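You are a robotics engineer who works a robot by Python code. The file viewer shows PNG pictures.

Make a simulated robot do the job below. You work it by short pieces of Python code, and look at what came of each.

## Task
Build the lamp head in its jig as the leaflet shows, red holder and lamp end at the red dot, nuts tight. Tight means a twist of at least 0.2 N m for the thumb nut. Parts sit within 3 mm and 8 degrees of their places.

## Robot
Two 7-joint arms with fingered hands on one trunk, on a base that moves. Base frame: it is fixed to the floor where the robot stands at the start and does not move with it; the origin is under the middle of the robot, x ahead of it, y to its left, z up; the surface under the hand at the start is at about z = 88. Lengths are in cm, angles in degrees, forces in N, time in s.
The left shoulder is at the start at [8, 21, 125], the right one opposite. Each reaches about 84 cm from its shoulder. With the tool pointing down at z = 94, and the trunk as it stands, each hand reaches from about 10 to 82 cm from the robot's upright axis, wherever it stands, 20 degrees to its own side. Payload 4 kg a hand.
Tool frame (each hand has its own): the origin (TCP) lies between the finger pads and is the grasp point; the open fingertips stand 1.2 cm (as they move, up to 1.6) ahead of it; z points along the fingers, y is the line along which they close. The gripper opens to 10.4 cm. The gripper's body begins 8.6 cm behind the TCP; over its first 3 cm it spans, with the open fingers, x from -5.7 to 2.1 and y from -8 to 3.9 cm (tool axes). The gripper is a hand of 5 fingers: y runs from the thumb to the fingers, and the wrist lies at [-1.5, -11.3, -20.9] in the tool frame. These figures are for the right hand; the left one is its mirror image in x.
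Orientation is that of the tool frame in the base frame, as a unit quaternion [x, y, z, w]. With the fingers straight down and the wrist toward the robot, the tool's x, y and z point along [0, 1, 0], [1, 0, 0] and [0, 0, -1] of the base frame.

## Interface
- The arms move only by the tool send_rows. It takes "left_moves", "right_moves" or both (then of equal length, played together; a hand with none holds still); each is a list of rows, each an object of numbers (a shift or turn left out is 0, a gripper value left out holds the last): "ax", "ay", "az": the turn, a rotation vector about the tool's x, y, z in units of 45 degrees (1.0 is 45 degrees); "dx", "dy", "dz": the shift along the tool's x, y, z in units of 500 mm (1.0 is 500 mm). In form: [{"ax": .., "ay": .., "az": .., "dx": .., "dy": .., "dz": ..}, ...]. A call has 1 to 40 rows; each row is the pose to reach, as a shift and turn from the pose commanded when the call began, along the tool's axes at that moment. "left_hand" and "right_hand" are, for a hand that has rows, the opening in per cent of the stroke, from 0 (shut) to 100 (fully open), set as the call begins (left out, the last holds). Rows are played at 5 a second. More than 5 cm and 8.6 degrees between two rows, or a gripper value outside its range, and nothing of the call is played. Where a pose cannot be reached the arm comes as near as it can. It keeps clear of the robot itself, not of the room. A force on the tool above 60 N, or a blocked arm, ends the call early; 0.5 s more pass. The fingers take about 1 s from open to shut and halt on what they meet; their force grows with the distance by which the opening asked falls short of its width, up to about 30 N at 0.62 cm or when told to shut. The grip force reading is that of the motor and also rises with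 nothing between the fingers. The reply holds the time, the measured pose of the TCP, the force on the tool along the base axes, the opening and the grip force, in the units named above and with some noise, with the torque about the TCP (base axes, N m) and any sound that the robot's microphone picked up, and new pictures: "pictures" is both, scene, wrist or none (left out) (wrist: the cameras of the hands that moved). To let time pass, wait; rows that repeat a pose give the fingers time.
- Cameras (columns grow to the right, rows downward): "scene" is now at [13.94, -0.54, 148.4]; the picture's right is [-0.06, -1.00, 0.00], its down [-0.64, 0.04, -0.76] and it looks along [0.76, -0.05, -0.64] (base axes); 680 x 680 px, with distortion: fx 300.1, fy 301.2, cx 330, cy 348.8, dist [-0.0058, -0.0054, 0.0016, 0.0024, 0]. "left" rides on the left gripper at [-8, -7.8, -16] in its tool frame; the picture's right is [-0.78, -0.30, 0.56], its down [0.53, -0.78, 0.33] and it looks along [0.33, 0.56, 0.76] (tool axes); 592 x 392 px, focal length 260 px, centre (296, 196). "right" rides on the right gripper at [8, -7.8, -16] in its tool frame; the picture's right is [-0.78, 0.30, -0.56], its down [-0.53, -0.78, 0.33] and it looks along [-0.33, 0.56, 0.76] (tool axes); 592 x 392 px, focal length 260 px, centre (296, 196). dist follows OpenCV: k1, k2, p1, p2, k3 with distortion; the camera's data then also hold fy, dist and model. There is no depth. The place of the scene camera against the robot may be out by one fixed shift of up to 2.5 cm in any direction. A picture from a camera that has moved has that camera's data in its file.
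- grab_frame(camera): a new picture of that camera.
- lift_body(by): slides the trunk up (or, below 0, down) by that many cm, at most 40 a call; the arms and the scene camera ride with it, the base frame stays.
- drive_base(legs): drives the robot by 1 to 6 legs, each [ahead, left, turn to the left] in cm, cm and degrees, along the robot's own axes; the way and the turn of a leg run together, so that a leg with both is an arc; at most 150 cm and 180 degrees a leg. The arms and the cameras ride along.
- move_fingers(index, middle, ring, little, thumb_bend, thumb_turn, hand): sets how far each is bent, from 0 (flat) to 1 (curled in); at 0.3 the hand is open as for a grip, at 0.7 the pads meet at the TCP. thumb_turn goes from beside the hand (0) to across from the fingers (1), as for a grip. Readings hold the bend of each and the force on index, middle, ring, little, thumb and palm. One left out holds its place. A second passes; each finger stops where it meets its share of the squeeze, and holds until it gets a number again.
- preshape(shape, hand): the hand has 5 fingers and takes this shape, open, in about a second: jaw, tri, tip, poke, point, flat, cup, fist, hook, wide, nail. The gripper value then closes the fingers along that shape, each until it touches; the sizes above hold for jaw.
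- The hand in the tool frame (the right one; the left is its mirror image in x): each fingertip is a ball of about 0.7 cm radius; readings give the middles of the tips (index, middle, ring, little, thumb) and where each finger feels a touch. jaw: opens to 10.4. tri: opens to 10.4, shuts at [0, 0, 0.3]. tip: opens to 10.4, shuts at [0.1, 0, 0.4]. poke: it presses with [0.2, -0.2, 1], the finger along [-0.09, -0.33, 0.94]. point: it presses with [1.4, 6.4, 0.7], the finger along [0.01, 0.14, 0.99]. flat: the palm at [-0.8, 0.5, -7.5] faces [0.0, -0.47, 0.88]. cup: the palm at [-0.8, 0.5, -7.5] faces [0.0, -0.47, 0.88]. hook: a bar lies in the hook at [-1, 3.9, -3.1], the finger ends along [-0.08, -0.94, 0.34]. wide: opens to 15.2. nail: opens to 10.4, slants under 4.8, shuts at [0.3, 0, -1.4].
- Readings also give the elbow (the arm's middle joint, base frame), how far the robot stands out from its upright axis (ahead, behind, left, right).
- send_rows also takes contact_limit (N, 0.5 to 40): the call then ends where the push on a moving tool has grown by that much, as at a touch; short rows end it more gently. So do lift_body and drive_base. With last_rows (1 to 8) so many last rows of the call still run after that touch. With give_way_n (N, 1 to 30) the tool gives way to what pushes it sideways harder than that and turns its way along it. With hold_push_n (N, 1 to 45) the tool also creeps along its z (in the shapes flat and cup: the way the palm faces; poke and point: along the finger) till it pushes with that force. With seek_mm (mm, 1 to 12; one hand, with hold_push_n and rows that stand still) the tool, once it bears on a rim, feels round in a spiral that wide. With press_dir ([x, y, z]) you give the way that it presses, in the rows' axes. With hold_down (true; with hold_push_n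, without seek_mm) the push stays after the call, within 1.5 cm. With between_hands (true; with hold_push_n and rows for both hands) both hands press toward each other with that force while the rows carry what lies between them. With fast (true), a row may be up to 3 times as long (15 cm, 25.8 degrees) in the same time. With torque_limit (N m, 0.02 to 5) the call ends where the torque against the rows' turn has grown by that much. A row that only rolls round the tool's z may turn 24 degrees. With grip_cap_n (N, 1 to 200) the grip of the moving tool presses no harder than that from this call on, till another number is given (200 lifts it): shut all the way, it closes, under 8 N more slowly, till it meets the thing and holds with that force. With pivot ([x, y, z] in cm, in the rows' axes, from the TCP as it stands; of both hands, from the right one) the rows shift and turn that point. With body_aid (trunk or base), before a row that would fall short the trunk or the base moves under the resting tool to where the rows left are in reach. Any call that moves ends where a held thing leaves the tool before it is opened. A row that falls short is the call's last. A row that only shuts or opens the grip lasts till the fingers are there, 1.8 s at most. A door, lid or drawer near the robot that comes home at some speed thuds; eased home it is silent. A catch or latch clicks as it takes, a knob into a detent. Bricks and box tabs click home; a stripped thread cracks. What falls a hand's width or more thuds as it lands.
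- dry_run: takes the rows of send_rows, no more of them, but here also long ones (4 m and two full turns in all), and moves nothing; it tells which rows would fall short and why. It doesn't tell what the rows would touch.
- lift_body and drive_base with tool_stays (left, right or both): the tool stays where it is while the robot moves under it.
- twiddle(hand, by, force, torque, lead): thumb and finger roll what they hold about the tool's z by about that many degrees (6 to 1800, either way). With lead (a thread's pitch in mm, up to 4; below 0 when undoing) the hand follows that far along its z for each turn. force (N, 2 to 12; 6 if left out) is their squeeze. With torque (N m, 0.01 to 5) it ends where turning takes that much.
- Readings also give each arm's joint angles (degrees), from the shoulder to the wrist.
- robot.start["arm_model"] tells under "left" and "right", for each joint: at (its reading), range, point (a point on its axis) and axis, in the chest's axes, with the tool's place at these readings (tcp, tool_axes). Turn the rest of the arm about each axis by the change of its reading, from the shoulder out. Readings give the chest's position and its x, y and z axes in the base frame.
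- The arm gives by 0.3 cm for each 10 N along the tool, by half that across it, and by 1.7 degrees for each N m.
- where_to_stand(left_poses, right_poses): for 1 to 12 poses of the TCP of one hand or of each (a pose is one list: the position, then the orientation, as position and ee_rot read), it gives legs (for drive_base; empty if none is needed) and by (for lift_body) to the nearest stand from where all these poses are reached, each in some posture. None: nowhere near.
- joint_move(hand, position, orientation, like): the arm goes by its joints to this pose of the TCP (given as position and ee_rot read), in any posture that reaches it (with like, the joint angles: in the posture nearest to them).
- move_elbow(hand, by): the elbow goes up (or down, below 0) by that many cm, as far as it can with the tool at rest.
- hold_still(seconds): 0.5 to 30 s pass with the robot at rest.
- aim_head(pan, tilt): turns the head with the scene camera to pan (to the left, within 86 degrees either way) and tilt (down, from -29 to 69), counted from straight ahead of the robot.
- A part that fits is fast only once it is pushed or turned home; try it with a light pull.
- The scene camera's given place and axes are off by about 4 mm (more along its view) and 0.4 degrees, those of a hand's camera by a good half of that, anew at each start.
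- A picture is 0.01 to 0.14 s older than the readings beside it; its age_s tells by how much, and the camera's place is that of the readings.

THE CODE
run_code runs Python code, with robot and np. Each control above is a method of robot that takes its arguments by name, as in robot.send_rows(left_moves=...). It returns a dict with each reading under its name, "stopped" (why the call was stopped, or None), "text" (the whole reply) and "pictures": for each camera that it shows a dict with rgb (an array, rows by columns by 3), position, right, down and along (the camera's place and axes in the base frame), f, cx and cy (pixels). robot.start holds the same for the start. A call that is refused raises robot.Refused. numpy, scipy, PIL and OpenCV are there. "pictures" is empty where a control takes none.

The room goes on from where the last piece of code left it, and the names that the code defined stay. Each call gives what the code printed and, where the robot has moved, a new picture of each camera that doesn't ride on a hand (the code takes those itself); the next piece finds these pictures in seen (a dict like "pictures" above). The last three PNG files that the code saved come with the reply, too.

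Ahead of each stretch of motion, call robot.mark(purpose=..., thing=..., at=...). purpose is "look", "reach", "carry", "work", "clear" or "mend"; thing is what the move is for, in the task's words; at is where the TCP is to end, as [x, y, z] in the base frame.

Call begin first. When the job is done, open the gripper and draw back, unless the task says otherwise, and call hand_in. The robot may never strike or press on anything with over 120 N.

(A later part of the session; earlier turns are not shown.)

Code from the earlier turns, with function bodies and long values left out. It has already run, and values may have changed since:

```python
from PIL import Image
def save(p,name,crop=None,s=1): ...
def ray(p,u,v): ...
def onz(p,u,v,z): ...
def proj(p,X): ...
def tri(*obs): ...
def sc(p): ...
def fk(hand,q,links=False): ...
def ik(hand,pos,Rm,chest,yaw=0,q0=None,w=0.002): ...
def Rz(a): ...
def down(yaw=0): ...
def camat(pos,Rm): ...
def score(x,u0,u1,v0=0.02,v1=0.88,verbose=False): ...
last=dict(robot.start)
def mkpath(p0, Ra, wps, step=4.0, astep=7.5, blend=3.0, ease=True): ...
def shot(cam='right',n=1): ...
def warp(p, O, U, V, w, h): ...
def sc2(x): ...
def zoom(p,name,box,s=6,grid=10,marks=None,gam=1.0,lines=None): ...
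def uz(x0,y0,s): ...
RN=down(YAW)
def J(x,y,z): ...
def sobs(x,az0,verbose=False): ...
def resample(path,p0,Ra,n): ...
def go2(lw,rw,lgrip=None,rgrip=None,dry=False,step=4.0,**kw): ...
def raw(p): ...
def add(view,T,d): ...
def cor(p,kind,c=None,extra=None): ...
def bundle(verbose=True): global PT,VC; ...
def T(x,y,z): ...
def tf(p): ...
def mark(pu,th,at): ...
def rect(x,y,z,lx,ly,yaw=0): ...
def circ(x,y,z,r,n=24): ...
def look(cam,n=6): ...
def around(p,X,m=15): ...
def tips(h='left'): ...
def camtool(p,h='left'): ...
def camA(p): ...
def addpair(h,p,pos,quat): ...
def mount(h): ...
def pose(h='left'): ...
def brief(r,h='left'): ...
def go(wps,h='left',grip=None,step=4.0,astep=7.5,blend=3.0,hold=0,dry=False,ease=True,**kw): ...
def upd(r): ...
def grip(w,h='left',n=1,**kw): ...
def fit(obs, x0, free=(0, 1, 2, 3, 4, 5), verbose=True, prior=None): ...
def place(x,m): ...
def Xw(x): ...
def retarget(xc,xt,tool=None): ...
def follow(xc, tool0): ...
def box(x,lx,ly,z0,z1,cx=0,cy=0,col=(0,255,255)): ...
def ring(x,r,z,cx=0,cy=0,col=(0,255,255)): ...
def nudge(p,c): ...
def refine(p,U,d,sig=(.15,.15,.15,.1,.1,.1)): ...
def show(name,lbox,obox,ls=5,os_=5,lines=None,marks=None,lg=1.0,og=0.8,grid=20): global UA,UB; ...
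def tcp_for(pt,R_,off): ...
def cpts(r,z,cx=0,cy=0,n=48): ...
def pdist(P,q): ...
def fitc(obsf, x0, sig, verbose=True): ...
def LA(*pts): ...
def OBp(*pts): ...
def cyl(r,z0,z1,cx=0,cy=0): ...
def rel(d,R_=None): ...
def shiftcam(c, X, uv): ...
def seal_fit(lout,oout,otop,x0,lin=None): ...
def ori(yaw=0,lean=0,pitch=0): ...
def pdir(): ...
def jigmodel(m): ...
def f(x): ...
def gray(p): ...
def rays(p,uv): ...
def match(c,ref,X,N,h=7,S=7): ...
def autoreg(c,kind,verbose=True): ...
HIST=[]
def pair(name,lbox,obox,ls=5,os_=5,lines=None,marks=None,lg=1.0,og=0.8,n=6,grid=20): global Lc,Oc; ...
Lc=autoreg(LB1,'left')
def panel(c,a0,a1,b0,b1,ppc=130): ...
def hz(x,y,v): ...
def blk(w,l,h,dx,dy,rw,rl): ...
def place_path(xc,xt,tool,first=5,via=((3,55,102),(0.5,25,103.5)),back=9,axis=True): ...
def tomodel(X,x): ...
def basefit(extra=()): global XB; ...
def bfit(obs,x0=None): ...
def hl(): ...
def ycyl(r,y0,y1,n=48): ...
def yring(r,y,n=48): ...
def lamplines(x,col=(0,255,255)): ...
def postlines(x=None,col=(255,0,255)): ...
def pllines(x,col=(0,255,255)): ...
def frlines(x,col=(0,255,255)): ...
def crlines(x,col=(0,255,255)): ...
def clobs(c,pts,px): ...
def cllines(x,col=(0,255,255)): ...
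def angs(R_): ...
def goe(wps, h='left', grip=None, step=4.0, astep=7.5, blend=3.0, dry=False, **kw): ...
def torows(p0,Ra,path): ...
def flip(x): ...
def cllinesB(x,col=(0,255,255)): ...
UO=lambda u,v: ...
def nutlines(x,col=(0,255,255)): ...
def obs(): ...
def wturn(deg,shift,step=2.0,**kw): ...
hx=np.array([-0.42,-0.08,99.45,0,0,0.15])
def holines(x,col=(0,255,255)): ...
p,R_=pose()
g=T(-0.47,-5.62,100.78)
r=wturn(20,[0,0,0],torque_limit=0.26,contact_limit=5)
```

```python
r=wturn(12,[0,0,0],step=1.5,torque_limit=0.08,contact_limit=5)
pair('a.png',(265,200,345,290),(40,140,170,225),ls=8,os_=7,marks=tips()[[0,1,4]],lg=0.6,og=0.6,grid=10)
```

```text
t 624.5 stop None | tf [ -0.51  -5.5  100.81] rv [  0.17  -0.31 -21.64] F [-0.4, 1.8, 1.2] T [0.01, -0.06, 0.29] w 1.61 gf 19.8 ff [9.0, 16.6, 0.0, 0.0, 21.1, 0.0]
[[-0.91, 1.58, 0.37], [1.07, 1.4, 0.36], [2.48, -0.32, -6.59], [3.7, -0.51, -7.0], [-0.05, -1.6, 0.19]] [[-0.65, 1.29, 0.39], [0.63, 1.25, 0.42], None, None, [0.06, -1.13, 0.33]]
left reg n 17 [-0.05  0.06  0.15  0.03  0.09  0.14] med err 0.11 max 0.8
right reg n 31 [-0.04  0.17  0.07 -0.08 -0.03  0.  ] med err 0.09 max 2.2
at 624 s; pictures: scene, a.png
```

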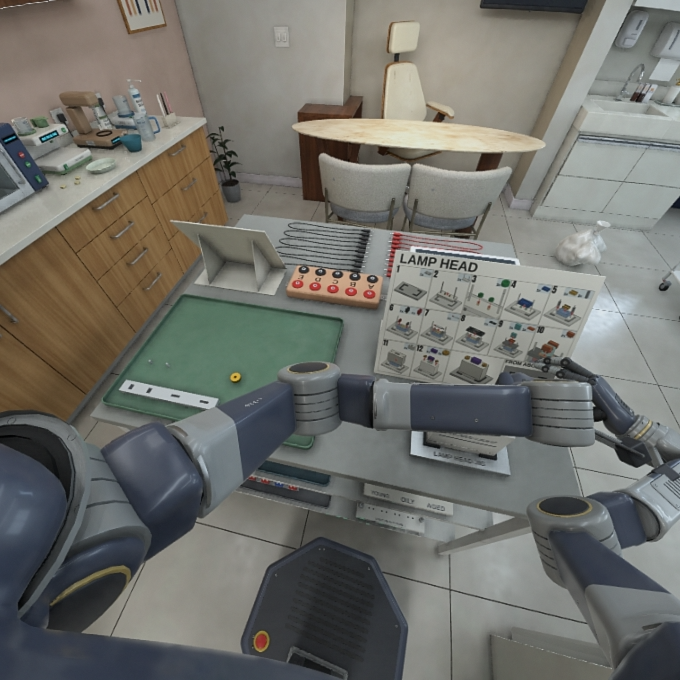

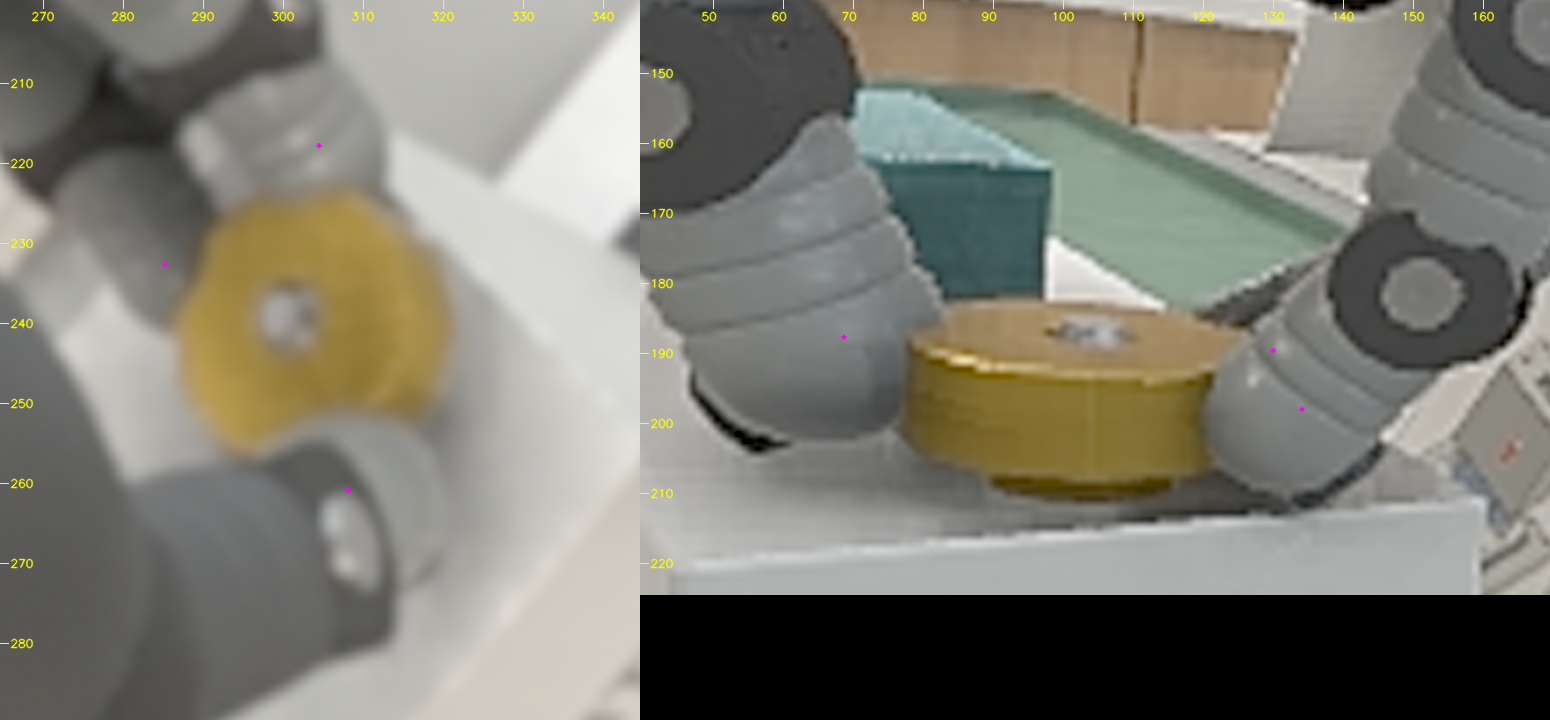

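```python
p,R_=pose()
mark('clear','thumb nut',p+[0,0,3.5])
grip(3.5,n=1)
p,R_=pose()
go([(p+[0,0,3.2],R_),(T(-0.5,-1,104.6),ori(-15))],step=2.0,blend=1.0)
g=T(3.36,53.45,89.7)
mark('reach','thumb nut',g)
go([(T(0,10,104.6),ori(-8)),(T(1.5,35,102),RN),(T(3.2,52,97),RN),(T(3.36,53.45,93.0),RN)],blend=5)
r=upd(robot.preshape(shape='tip',hand='left'));brief(r)
L62=look('left')
zoom(L62,'a.png',(290,215,360,285),12,10,lines=nutlines(np.array([3.36,53.45,89.79,0,0,0])),gam=0.7)
Oc=autoreg(look('right'),'right');Onu=Oc;zoom(Oc,'b.png',(0,135,170,380),4.5,10,gam=0.9,lines=holines(hx))
```

```text
t 626.0 stop None | tf [ -0.62  -5.54 100.72] rv [  0.08  -0.16 -22.27] F [0.0, 0.5, 0.1] T [0.05, 0.0, 0.0] w 3.57 gf 0.0 ff [0.1, 0.0, 0.0, 0.1, 0.0, 0.1]
   tips [[-0.86, 2.49, 0.4], [0.86, 2.54, 0.49], [2.58, -0.72, -5.6], [3.7, -0.7, -6.44], [0.04, -2.55, 0.31]] 
   touch None
t 627.6 stop None | tf [ -0.49  -1.04 104.64] rv [ -0.2   -0.15 -14.9 ] F [0.6, -0.3, -0.6] T [-0.01, 0.01, -0.06] w 3.57 gf 0.1 ff [0.0, 0.0, 0.1, 0.0, 0.1, 0.0]
t 631.7 stop None | tf [ 3.49 53.69 93.17] rv [-0.02  0.29  0.08] F [-0.5, 0.1, 0.4] T [-0.03, 0.02, 0.0] w 3.57 gf 0.0 ff [0.0, 0.1, 0.0, 0.0, 0.0, 0.0]
t 632.6 stop None | tf [ 3.48 53.69 93.16] rv [-0.01  0.3   0.08] F [-0.1, -0.2, 0.5] T [-0.01, -0.03, 0.0] w 10.24 gf 0.1 ff [0.1, 0.0, 0.0, 0.0, 0.0, 0.0]
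right reg n 32 [-0.05  0.21  0.03  0.03 -0.03  0.03] med err 0.06 max 0.7
at 633 s; pictures: scene, a.png, b.png
```

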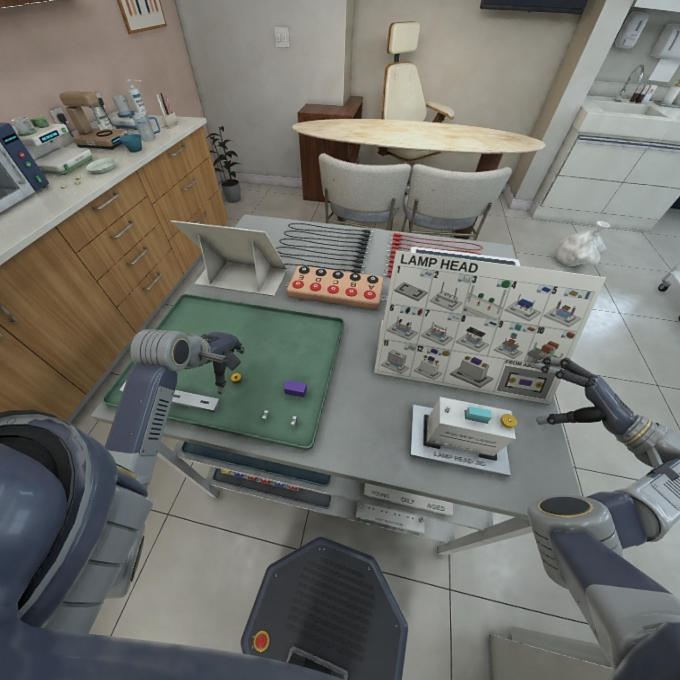

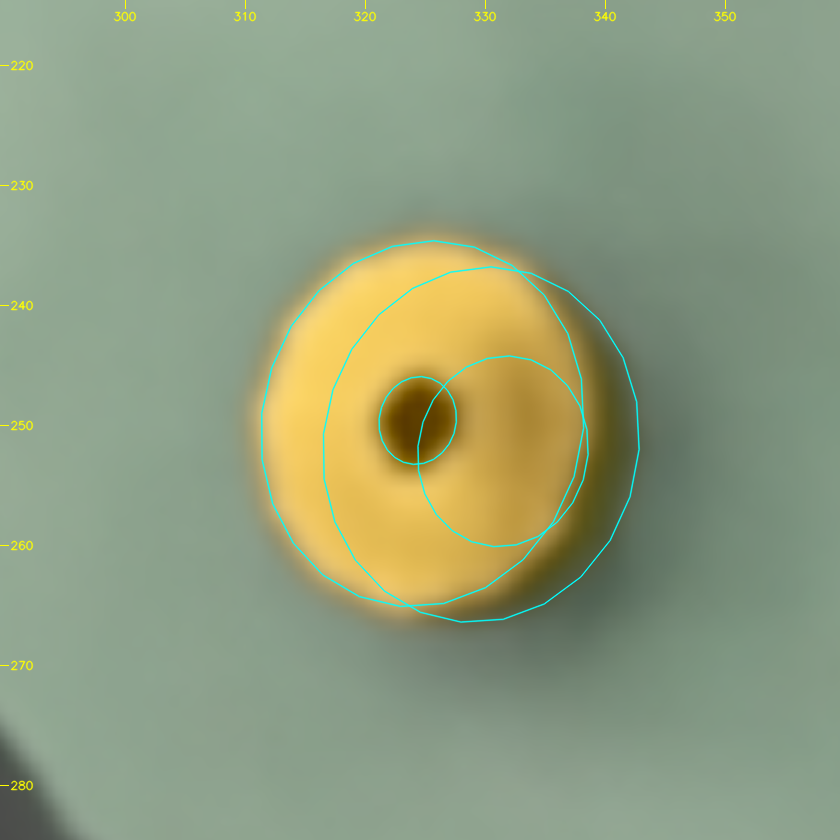

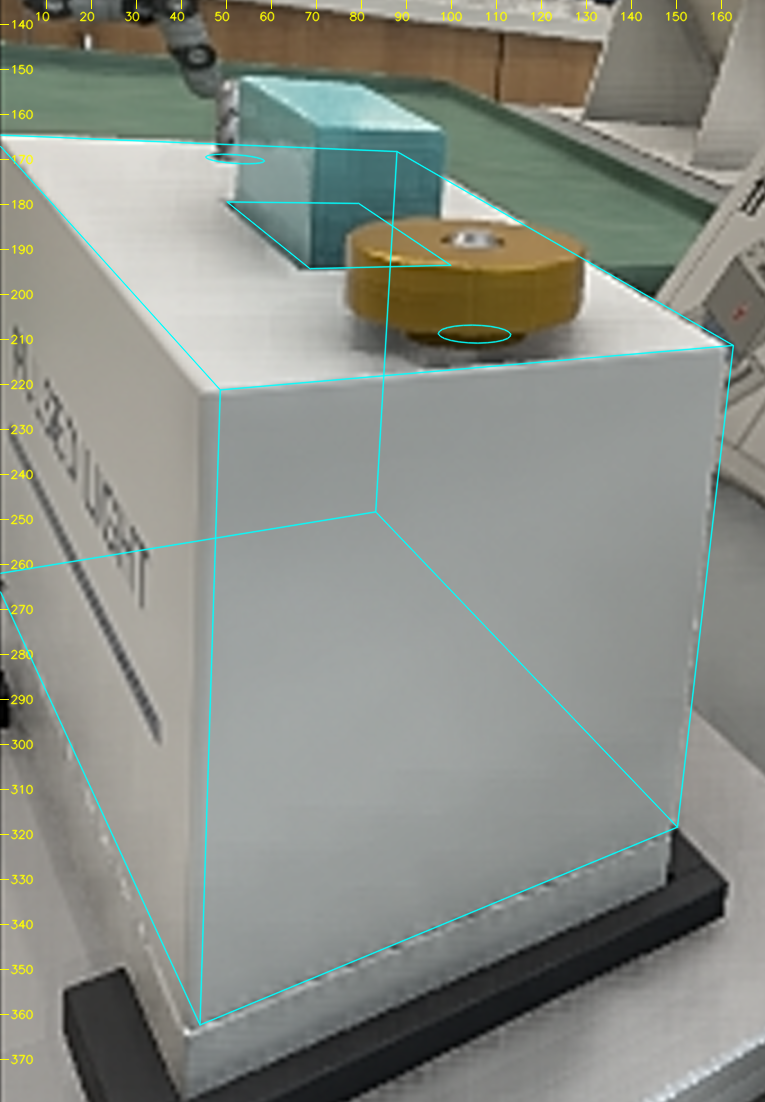

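```python
xn=np.array([3.37,53.46,89.79,0,0,0]);Rg=ori(0,0,-0.6)
g=T(3.39,53.5,89.72)
go([(g+[0,0,1.3],Rg),(g,Rg)],grip=3.6,step=0.6,contact_limit=2.5)
print(last['left_fingertips'],last.get('left_touch'));print([tf(t) for t in tips()[[0,4]]])
L63=look('left')
zoom(L63,'a.png',(265,200,345,285),10,10,lines=nutlines(xn),marks=tips()[[0,4]],gam=0.7)
```

```text
t 635.0 stop stopped in row 8 (left hand): the force on the tool changed by as much as was asked; the commanded pose now lies on the row's line, as far along as the tool got | tf [ 3.41 53.4  89.89] rv [ 0.27 -0.72  0.01] F [-0.7, -0.6, -0.3] T [-0.05, 0.01, 0.0] w 3.47 gf 0.0 ff [0.0, 0.0, 0.1, 0.0, 0.0, 0.0]
   > stopped in row 8 (left hand): the force on the tool changed by as much as was asked; the commanded pose now lies on the row's line, as far along as the tool got
[[-0.07, 2.53, 0.37], [0.95, -0.42, -4.82], [2.59, -0.67, -5.55], [3.59, -0.79, -6.22], [0.03, -2.57, 0.33]] None
[array([ 5.94, 53.34, 89.55]), array([ 0.84, 53.44, 89.53])]
at 635 s; pictures: scene, a.png
```

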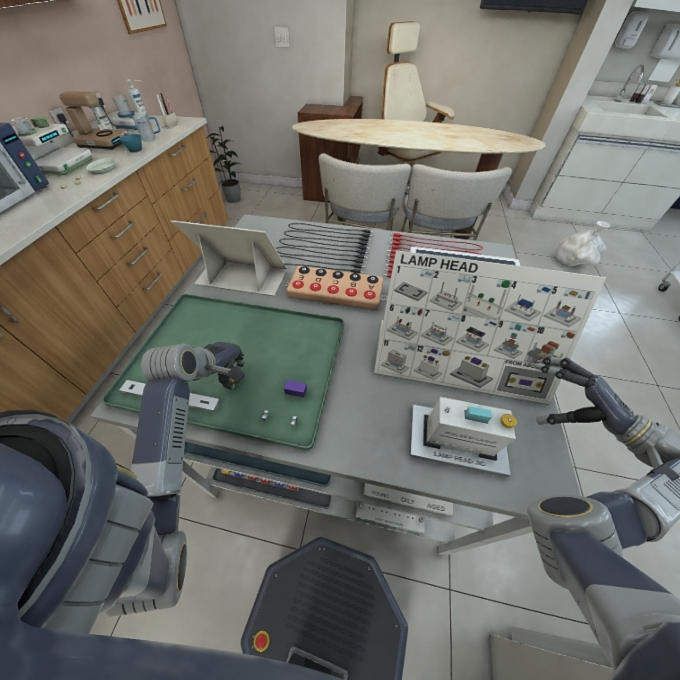

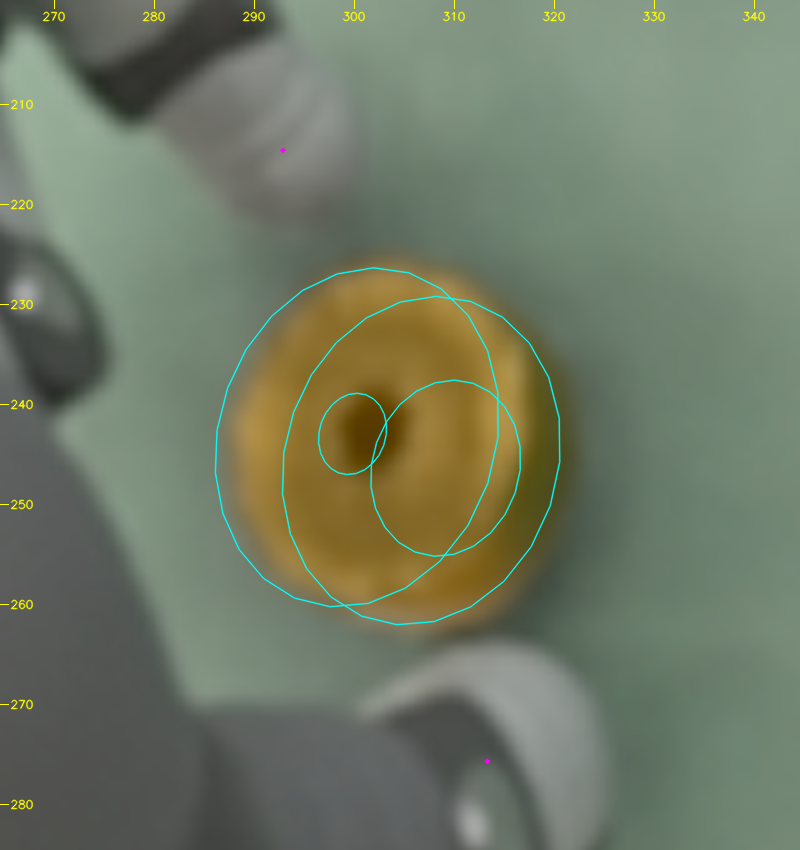

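```python
go([rel([0,0.0,-0.15])],grip=0,hold=5,grip_cap_n=6)
print(last['left_fingertips'],last.get('left_touch'))
mark('carry','thumb nut',T(-0.5,5.4,101.2))
p,R_=pose();go([(p+[0,0,1.8],R_)],step=0.8);print(last['left_fingertips'],last.get('left_touch'))
L64=look('left')
zoom(L64,'a.png',(265,200,345,285),10,10,marks=tips()[[0,4]],gam=0.7)
```

```text
t 636.6 stop None | tf [ 3.36 53.42 89.83] rv [ 0.21 -0.69  0.01] F [-0.3, 0.5, -0.4] T [0.03, -0.02, 0.0] w 1.81 gf 6.0 ff [5.9, 0.0, 0.0, 0.0, 6.2, 0.0]
[[0.01, 1.66, 0.56], [0.84, -0.39, -5.6], [2.5, -0.65, -6.31], [3.61, -0.71, -6.93], [-0.05, -2.0, 0.31]] [[-0.15, 1.23, 0.43], None, None, None, [0.03, -1.45, 0.33]]
t 638.0 stop None | tf [ 3.23 53.33 91.62] rv [ 0.19 -0.58 -0.14] F [0.4, -0.3, -0.5] T [0.01, 0.0, -0.04] w 1.83 gf 5.8 ff [5.7, 0.0, 0.1, 0.0, 6.1, 0.0]
[[0.01, 1.66, 0.56], [0.78, -0.21, -5.88], [2.49, -0.37, -6.56], [3.67, -0.52, -6.97], [-0.05, -2.0, 0.31]] [[-0.21, 1.16, 0.45], None, None, None, [0.04, -1.4, 0.32]]
at 638 s; pictures: scene, a.png
```

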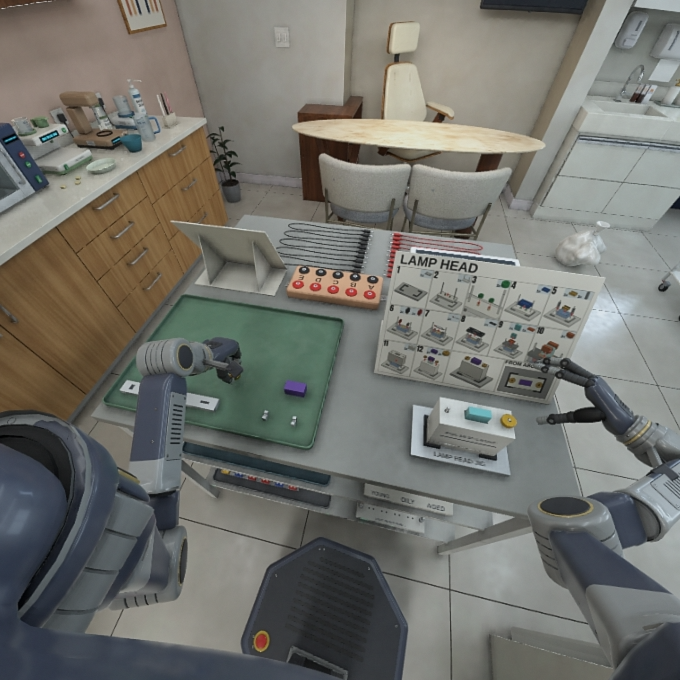

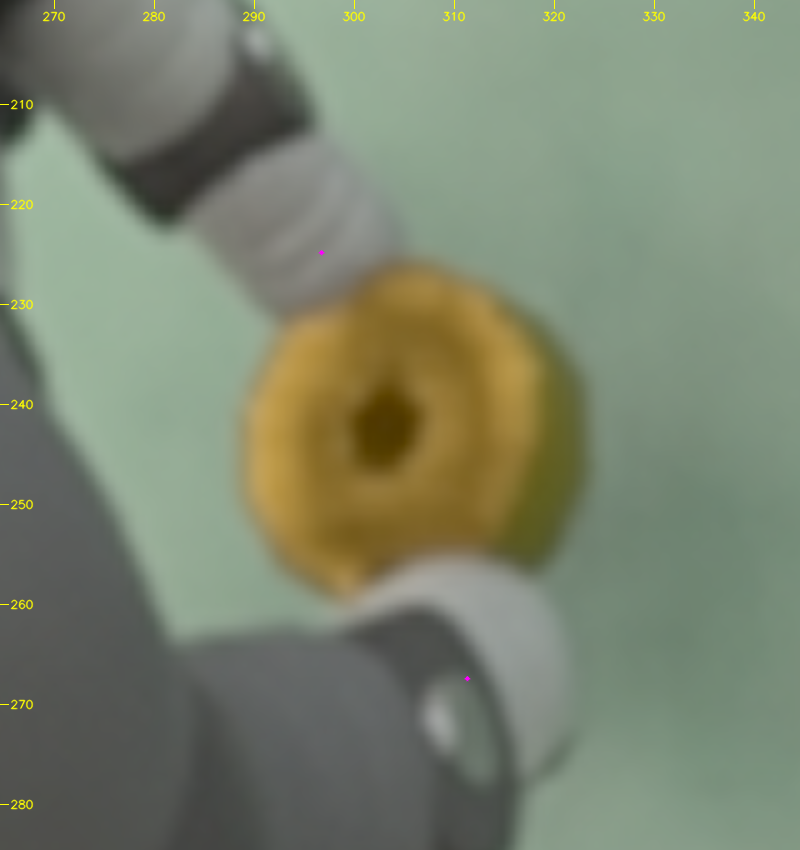

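```python
import inspect
print(pose('left'))
```

```text
(array([60.36, 18.16, 91.62]), array([[ 0.11,  0.99,  0.01],
       [ 0.99, -0.11,  0.  ],
       [ 0.  ,  0.01, -1.  ]]))
at 638 s; pictures: none, as the robot has not moved
```

```python
tgt=T(-0.4,5.55,102.7)
mark('carry','thumb nut',tgt)
r=go([(T(3.1,52.0,96.0),RN),(T(0.5,25,104),RN),(T(-0.35,7.5,104.0),RN),(tgt,RN)],step=3.5)
xp=[-0.5,5.40,100.9,0,0,0]
p,R_=pose()
xn=np.r_[tf(p+R_@np.array([-0.15,-0.1,0.05])),0,0,0];print(xn)
pair('a.png',(240,190,380,330),(0,110,140,250),lines=nutlines(xn)+ring(xp,0.25,0,col=(255,0,255)))
pair('b.png',(240,190,380,330),(0,110,140,250))
```

```text
t 642.3 stop None | tf [ -0.21   5.6  102.73] rv [-0.08 -0.26  0.16] F [-0.4, -0.2, -0.3] T [0.01, 0.01, -0.02] w 1.77 gf 5.8 ff [5.6, 0.1, 0.0, 0.1, 6.0, 0.0]
[ -0.31   5.45 102.68   0.     0.     0.  ]
left reg n 17 [ 0.02  0.02  0.29 -0.    0.1   0.09] med err 0.13 max 2.8
right reg n 32 [-0.12  0.2   0.03 -0.07 -0.1  -0.04] med err 0.07 max 2.2
left reg n 17 [ 0.02  0.03  0.29 -0.    0.1   0.09] med err 0.14 max 2.9
right reg n 32 [-0.12  0.2   0.03 -0.07 -0.1  -0.04] med err 0.08 max 2.2
at 642 s; pictures: scene, a.png, b.png
```

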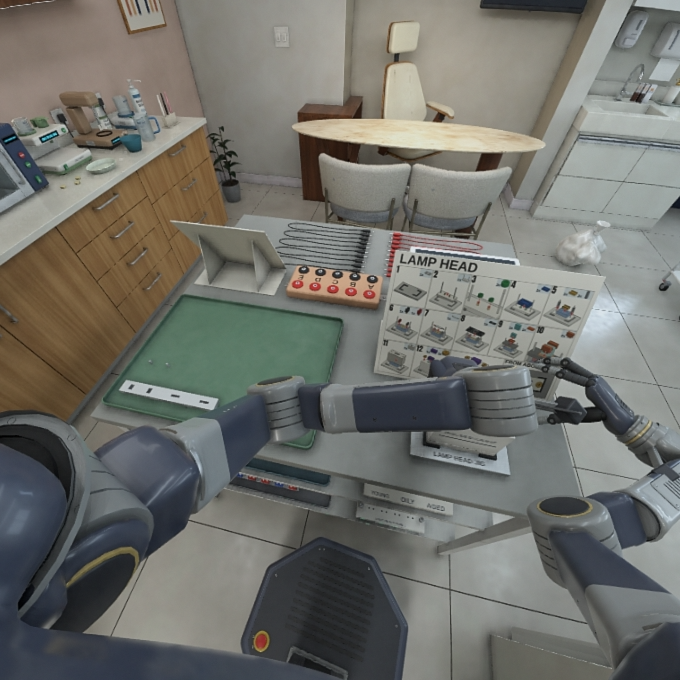

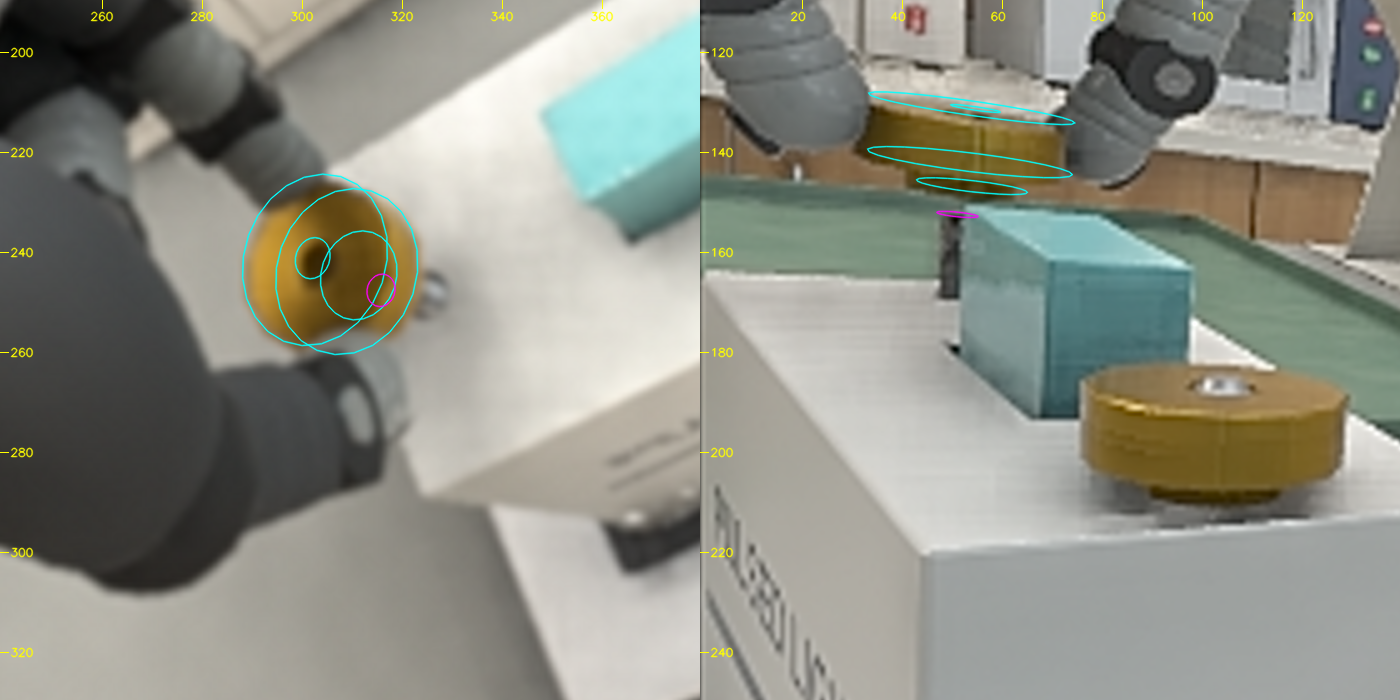

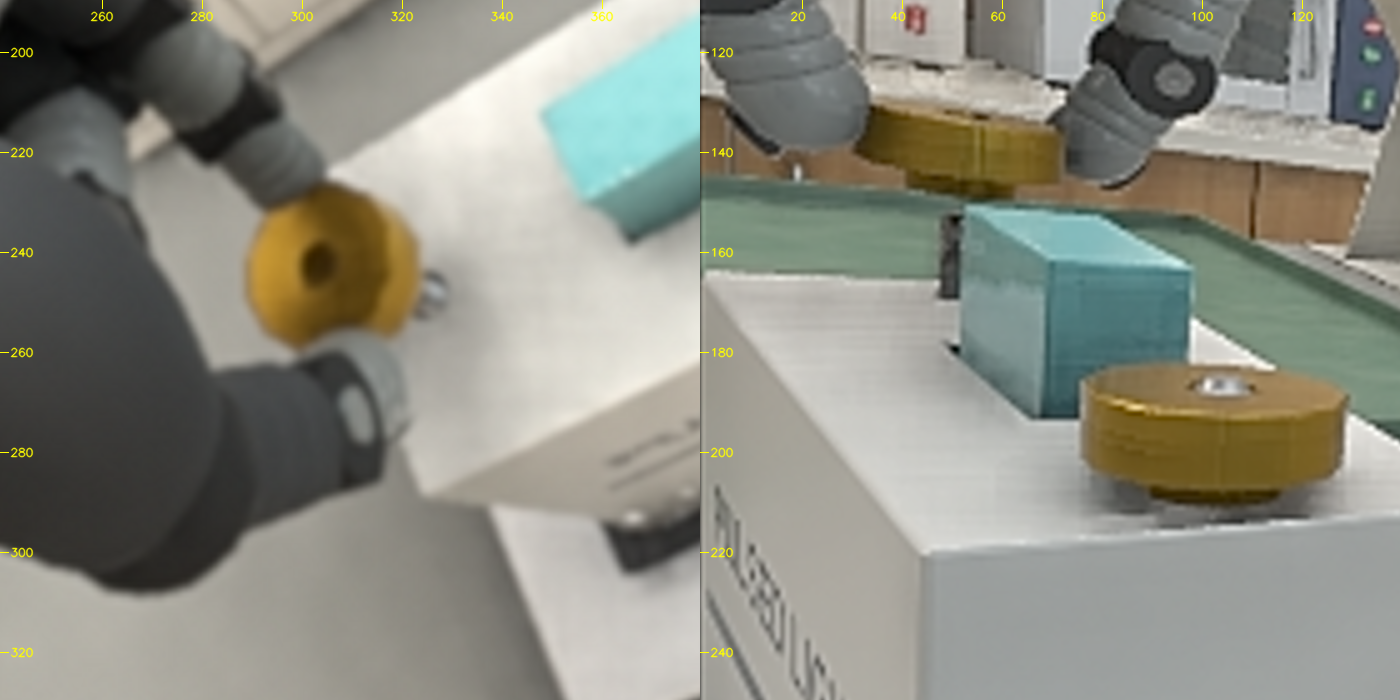

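```python
pair('a.png',(275,210,345,280),(20,115,90,185),ls=10,os_=10,grid=10,n=12)
```

```text
left reg n 17 [ 0.02  0.03  0.29 -0.    0.1   0.09] med err 0.13 max 2.8
right reg n 32 [-0.12  0.2   0.03 -0.07 -0.1  -0.04] med err 0.08 max 2.2
at 642 s; pictures: a.png
```

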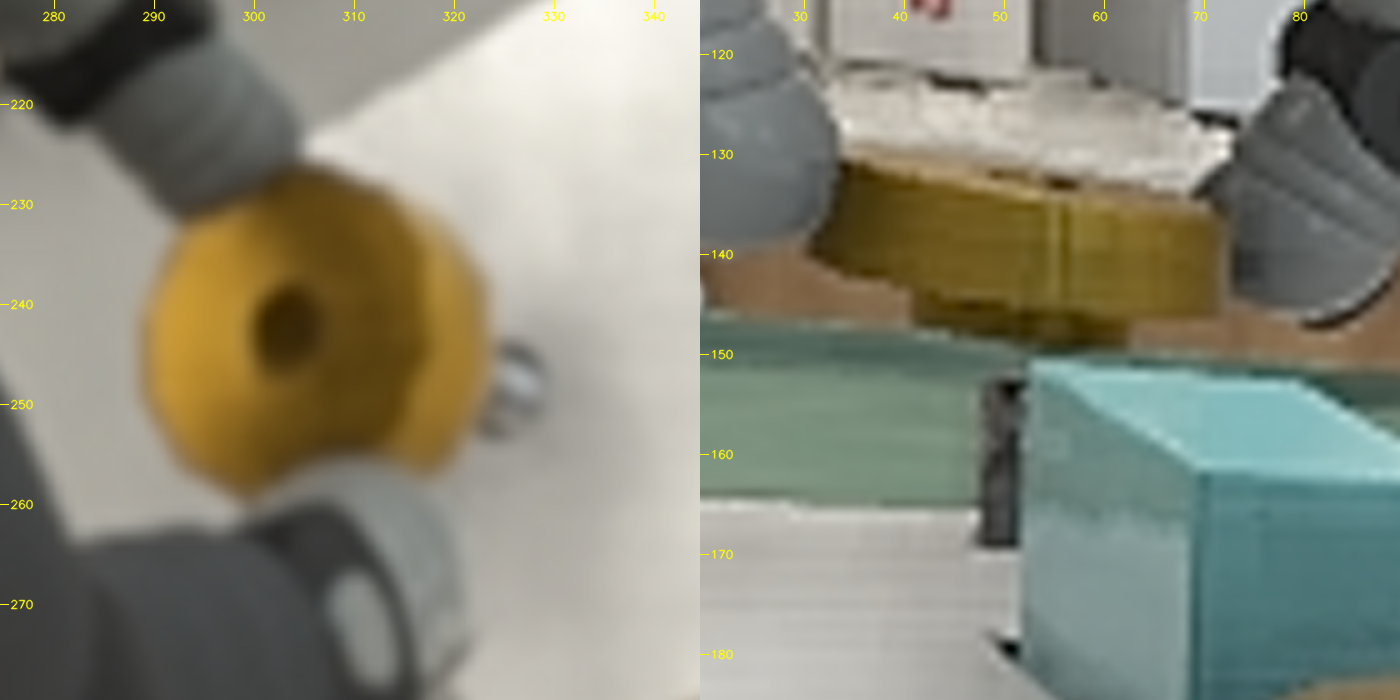

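```python
def nobs():
    return [(Lc,np.array([[0,0,0.]]),UA([(288,331)]) ,'p'),
            (Lc,cyl(1.25,0,-0.89),UA([(141,350),(152,297),(152,410),(186,466),(355,175),(440,213),(478,265),(490,320),(485,400),(462,452)]),'h'),
            (Oc,cyl(1.25,0,-0.89),UB([(1227,250),(1227,290),(900,155),(1150,193),(860,274),(1180,318)]),'h'),
            (Oc,cyl(.68,-0.89,-1.29),UB([(912,308),(1131,335),(980,336),(1080,348)]),'h')]
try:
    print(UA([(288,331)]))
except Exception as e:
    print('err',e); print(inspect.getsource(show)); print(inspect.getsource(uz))
```

```text
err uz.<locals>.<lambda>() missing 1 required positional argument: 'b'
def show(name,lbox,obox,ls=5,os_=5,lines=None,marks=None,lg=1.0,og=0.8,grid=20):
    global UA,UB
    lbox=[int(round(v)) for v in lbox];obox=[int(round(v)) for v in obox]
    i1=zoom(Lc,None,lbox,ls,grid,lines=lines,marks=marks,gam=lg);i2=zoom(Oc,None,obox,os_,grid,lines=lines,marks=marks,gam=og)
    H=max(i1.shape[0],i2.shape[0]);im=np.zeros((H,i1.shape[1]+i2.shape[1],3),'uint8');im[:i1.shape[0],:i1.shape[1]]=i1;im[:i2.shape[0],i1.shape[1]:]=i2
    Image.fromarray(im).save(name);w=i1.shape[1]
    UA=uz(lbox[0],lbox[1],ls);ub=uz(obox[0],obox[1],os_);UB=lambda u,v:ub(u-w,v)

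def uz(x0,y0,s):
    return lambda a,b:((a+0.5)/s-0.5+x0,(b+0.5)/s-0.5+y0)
at 642 s; pictures: none, as the robot has not moved
```

```python
A=lambda L:[UA(*q) for q in L];B=lambda L:[UB(*q) for q in L]
def nobs():
    return [(Lc,np.array([[0,0,0.]]),A([(288,331)]) ,'p'),
            (Lc,cyl(1.25,0,-0.89),A([(141,350),(152,297),(152,410),(186,466),(355,175),(440,213),(478,265),(490,320),(485,400),(462,452)]),'h'),
            (Oc,cyl(1.25,0,-0.89),B([(1227,250),(1227,290),(900,155),(1150,193),(860,274),(1180,318)]),'h'),
            (Oc,cyl(.68,-0.89,-1.29),B([(912,308),(1131,335),(980,336),(1080,348)]),'h')]
xn=fitc(nobs,xn,[1,1,1,4,4,0])
def pobs(r):
    return [(Lc,cpts(0.32,-1.42),A([(548,385),(520,342),(510,437),(540,415),(540,358)]),'c'),
            (Oc,cyl(r,0,-1.42),B([(978,400),(978,460),(978,530),(1005,379),(1000,549)]),'h')]
xp_=fitc(pobs,list(xp)+[0.2],[1,1,1,0,0,0,0])
print(postlines if 'postlines' in globals() else None)
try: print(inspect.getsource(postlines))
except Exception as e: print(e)
show('a.png',(275,210,345,280),(20,115,90,185),10,10,lines=nutlines(xn)+ring(xp_[:6],0.2,0,col=(255,0,255))+ring(xp_[:6],0.32,-1.42,col=(255,0,255)),grid=10)
```

```text
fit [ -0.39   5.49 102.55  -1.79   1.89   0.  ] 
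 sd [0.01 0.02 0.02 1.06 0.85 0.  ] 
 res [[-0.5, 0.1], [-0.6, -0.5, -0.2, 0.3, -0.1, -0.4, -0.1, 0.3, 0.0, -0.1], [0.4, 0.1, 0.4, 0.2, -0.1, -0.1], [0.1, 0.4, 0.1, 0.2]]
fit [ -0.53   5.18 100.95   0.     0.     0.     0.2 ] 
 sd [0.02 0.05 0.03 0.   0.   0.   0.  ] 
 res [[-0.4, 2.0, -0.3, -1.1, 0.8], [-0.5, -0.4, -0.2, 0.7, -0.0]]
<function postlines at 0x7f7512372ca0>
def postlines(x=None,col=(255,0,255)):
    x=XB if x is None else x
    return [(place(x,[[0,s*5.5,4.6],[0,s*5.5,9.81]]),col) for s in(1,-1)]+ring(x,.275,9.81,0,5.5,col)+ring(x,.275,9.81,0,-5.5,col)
at 642 s; pictures: a.png
```

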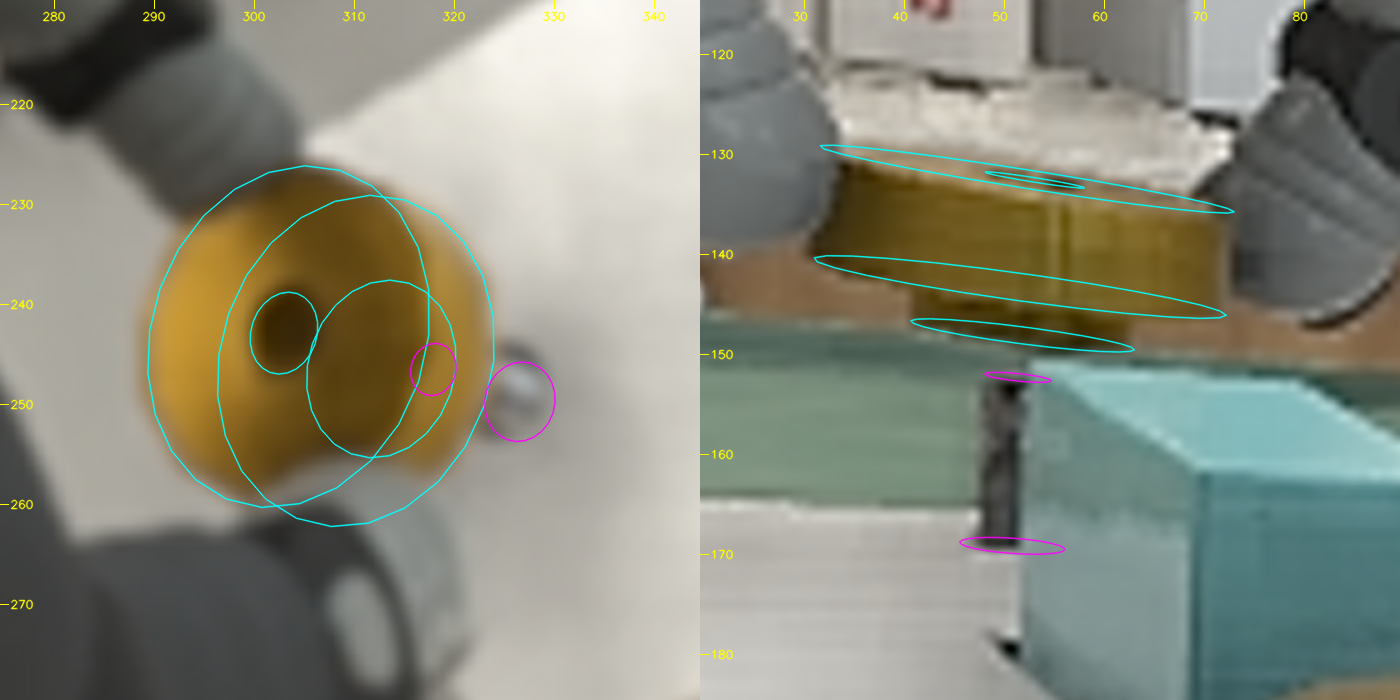

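```python
print(len(HIST))
ims=[]
for k in range(len(HIST)-60,len(HIST)):
    L_,O_=HIST[k]
    print(k,np.round(tf(L_['tool'][0]),2),np.round(proj(L_,T(-0.5,5.4,100.9))[0],1),np.round(proj(O_,T(-0.5,5.4,100.9))[0],1))
```

```text
66
6 [ -0.67   5.45 105.79] [329.7 251. ] [ 51.1 152.5]
7 [ -0.74   5.24 104.32] [320.8 249.6] [ 51.  152.4]
8 [-0.6   5.25 95.13] [238.5 220.3] [ 51.1 152.4]
9 [ -0.5   -5.7  106.23] [243.3 303. ] [ 51.  152.3]
10 [ -0.49  -5.73 104.39] [229.5 305.5] [ 50.9 152.3]
11 [-0.46 -5.85 95.38] [131.1 301.3] [ 51.1 152.4]
12 [ 0.01 -3.38 96.03] [163.7 294.8] [ 50.9 152.3]
13 [-0.52 -3.56 94.81] [142.1 286.3] [ 50.9 152.4]
14 [-0.33 -3.69 94.67] [139.7 287.2] [ 51.1 152.4]
15 [-0.56  3.38 96.19] [230.4 243.9] [ 51.1 152.3]
16 [-0.35  3.43 95.72] [225.  243.2] [ 50.8 152.3]
17 [-0.27  3.32 95.61] [223.1 244. ] [ 50.7 152.3]
18 [-0.39  3.24 94.94] [212.1 238.4] [ 50.8 152.3]
19 [-0.39  3.24 94.94] [212.  238.4] [ 50.8 152.3]
20 [-0.44  3.39 94.78] [211. 238.] [ 51.2 152.3]
21 [-0.44  3.28 94.5 ] [207.6 236.4] [ 51.  152.3]
22 [-0.27  0.16 95.  ] [187.9 275.6] [ 50.9 152.3]
23 [-0.37  0.34 93.73] [168.  271.3] [ 50.9 152.4]
24 [-0.38  0.32 93.72] [167.6 271.4] [ 50.7 152.3]
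25 [-0.28  0.3  93.68] [166.7 270.6] [ 51.  152.4]
26 [ -0.32  -0.4  102.79] [258.3 282.4] [ 50.8 152.3]
27 [ -0.35  -0.55 102.38] [253.7 281.3] [ 50.8 152.2]
28 [ -0.29  -0.67 101.14] [243.1 280.7] [ 50.9 152.3]
29 [-0.4  -0.62 97.01] [199.2 273.2] [ 51.1 152.5]
30 [-0.3   0.14 97.2 ] [209.7 269.8] [ 51.  152.4]
31 [-0.41  0.2  96.51] [200.6 265.7] [ 50.9 152.4]
32 [-0.53 -0.15 96.2 ] [194.6 265.7] [ 51.4 152.6]
33 [ -0.12  -0.36 101.73] [251.7 280.8] [ 50.9 152.3]
34 [ -0.31  -0.2  101.03] [246.2 279.6] [ 51.2 152.4]
35 [-2.93  0.01 99.69] [288.2 332.8] [ 51.1 152.5]
36 [-2.32 -0.21 99.48] [292.1 333.3] [ 51.  152.4]
37 [-2.3  -0.3  98.74] [284.8 335.3] [ 50.9 152.4]
38 [-2.22 -0.16 98.76] [283.8 335.2] [ 51.1 152.4]
39 [ 2.27 -0.04 99.6 ] [368.7 297.3] [ 51.  152.3]
40 [ 1.39  0.01 99.4 ] [352.5 301.9] [ 51.1 152.4]
41 [ 1.36  0.01 98.72] [350.8 302. ] [ 51.  152.4]
42 [ -0.45  -0.01 109.3 ] [302.8 285. ] [ 50.9 152.3]
43 [ -0.34  -0.38 106.36] [284.3 285.6] [ 50.9 152.3]
44 [ -0.29  -0.2  101.04] [246.1 280.5] [ 50.8 152.2]
45 [-0.27 -0.35 98.07] [215.7 279.3] [ 50.8 152.3]
46 [ -0.58  -5.7  102.83] [217.1 303.4] [ 50.9 152.3]
47 [ -0.56  -5.97 102.07] [207.3 303.9] [ 50.7 152.3]
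48 [ -0.35  -5.64 102.21] [200.1 305.2] [ 50.9 152.3]
49 [ -0.43  -5.8  102.1 ] [197.6 303.8] [ 51.  152.3]
50 [ -0.44  -5.75 101.72] [193.5 304.1] [ 51.  152.3]
51 [ -0.31  -5.7  101.05] [188.  303.6] [ 50.9 152.3]
52 [ -0.43  -5.61 100.96] [200.8 302.9] [ 51.1 152.4]
53 [ -0.56  -5.59 100.81] [199.8 303.4] [ 51.  152.3]
54 [ -0.4   -5.61 101.15] [236.1 386.3] [ 50.9 152.3]
55 [ -0.4   -5.46 100.77] [198.5 292.5] [ 51.1 152.4]
56 [ -0.43  -5.81 100.66] [195.3 293.6] [ 50.7 152.2]
57 [ -0.67  -5.97 100.77] [258.5 424.6] [ 51.1 152.2]
58 [ -1.61  -6.19 100.73] [248.8 424.3] [ 51.1 152.3]
59 [ -0.41  -5.86 100.78] [198.3 281. ] [ 50.7 152.2]
60 [ -0.51  -5.39 100.75] [199.4 280.2] [ 51.  152.3]
61 [ -0.59  -5.55 100.95] [204.2 322. ] [ 51.4 152.4]
62 [ -0.51  -5.5  100.81] [211.9 349.6] [ 51.3 152.6]
63 [ -0.21   5.6  102.73] [315.7 247.6] [ 51.  152.4]
64 [ -0.21   5.6  102.73] [315.7 247.6] [ 51.  152.4]
65 [ -0.21   5.6  102.73] [315.7 247.6] [ 51.  152.4]
at 642 s; pictures: none, as the robot has not moved
```

```python
ims=[zoom(HIST[k][1],None,(35,140,70,185),10,10,gam=0.8) for k in (25,32,45,65)]
ims2=[zoom(HIST[45][0],None,(190,255,260,300),10,10,lines=ring(xp_[:6],0.275,0,col=(255,0,255))),zoom(HIST[61][0],None,(180,300,250,345),10,10,lines=ring(xp_[:6],0.275,0,col=(255,0,255)))]
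Image.fromarray(np.vstack([np.hstack(ims),np.hstack(ims2)])).save('a.png')
```

```text
at 642 s; pictures: a.png
```

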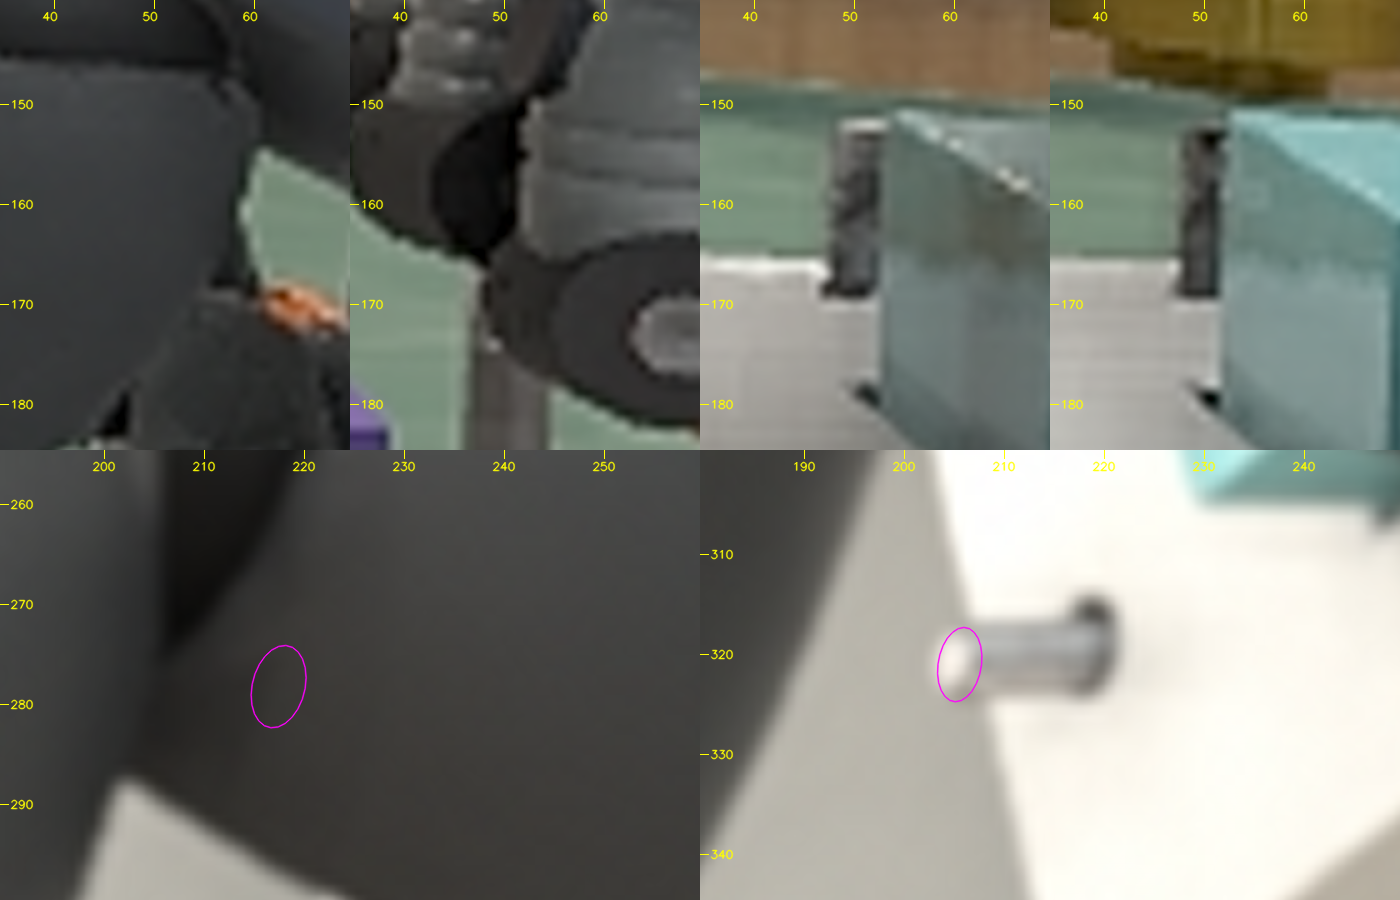

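```python
def pobs(r):
    return [(Lc,cpts(0.36,-1.45),A([(548,385),(520,342),(505,438),(538,415),(540,358)]),'c'),
            (Oc,cyl(r,0,-1.45),B([(978,400),(978,460),(978,530),(1005,379),(1000,549)]),'h')]
xp_=fitc(pobs,list(xp)+[0.245],[1,1,1,0,0,0,0])
def hit(c,u,v,z):
    o,d=ray(c,u,v);return tf(o+d*(z-o[2])/d[2])
for z in (99.4,99.45,99.5,99.55): print(z,hit(Lc,325.3,248.5,z))
for z in (102.5,102.55,102.6): print(z,hit(Lc,303.2,242.6,z))
print('hub bottom',tf(place(xn,np.array([[0,0,-1.29]]))[0]))
for z in (100.85,100.9,100.95): print(z,hit(HIST[61][0],205.3,320.3,z))
show('a.png',(300,230,340,270),(35,140,75,180),17,17,lines=nutlines(xn)+ring(xp_[:6],0.245,0,col=(255,0,255))+ring(xp_[:6],0.36,-1.45,col=(255,0,255)),grid=10)
```

```text
fit [ -0.48   5.21 100.97   0.     0.     0.     0.24] 
 sd [0.02 0.04 0.03 0.   0.   0.   0.  ] 
 res [[-0.4, 1.1, -0.4, -1.0, 0.4], [-0.5, -0.4, -0.2, 1.1, 0.0]]
99.4 [-0.34  5.28 99.4 ]
99.45 [-0.36  5.26 99.45]
99.5 [-0.38  5.24 99.5 ]
99.55 [-0.41  5.22 99.55]
102.5 [ -0.37   5.49 102.5 ]
102.55 [ -0.39   5.46 102.55]
102.6 [ -0.42   5.44 102.6 ]
hub bottom [ -0.44   5.45 101.26]
100.85 [ -0.42   5.29 100.85]
100.9 [ -0.45   5.24 100.9 ]
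100.95 [ -0.48   5.18 100.95]
at 642 s; pictures: a.png
```

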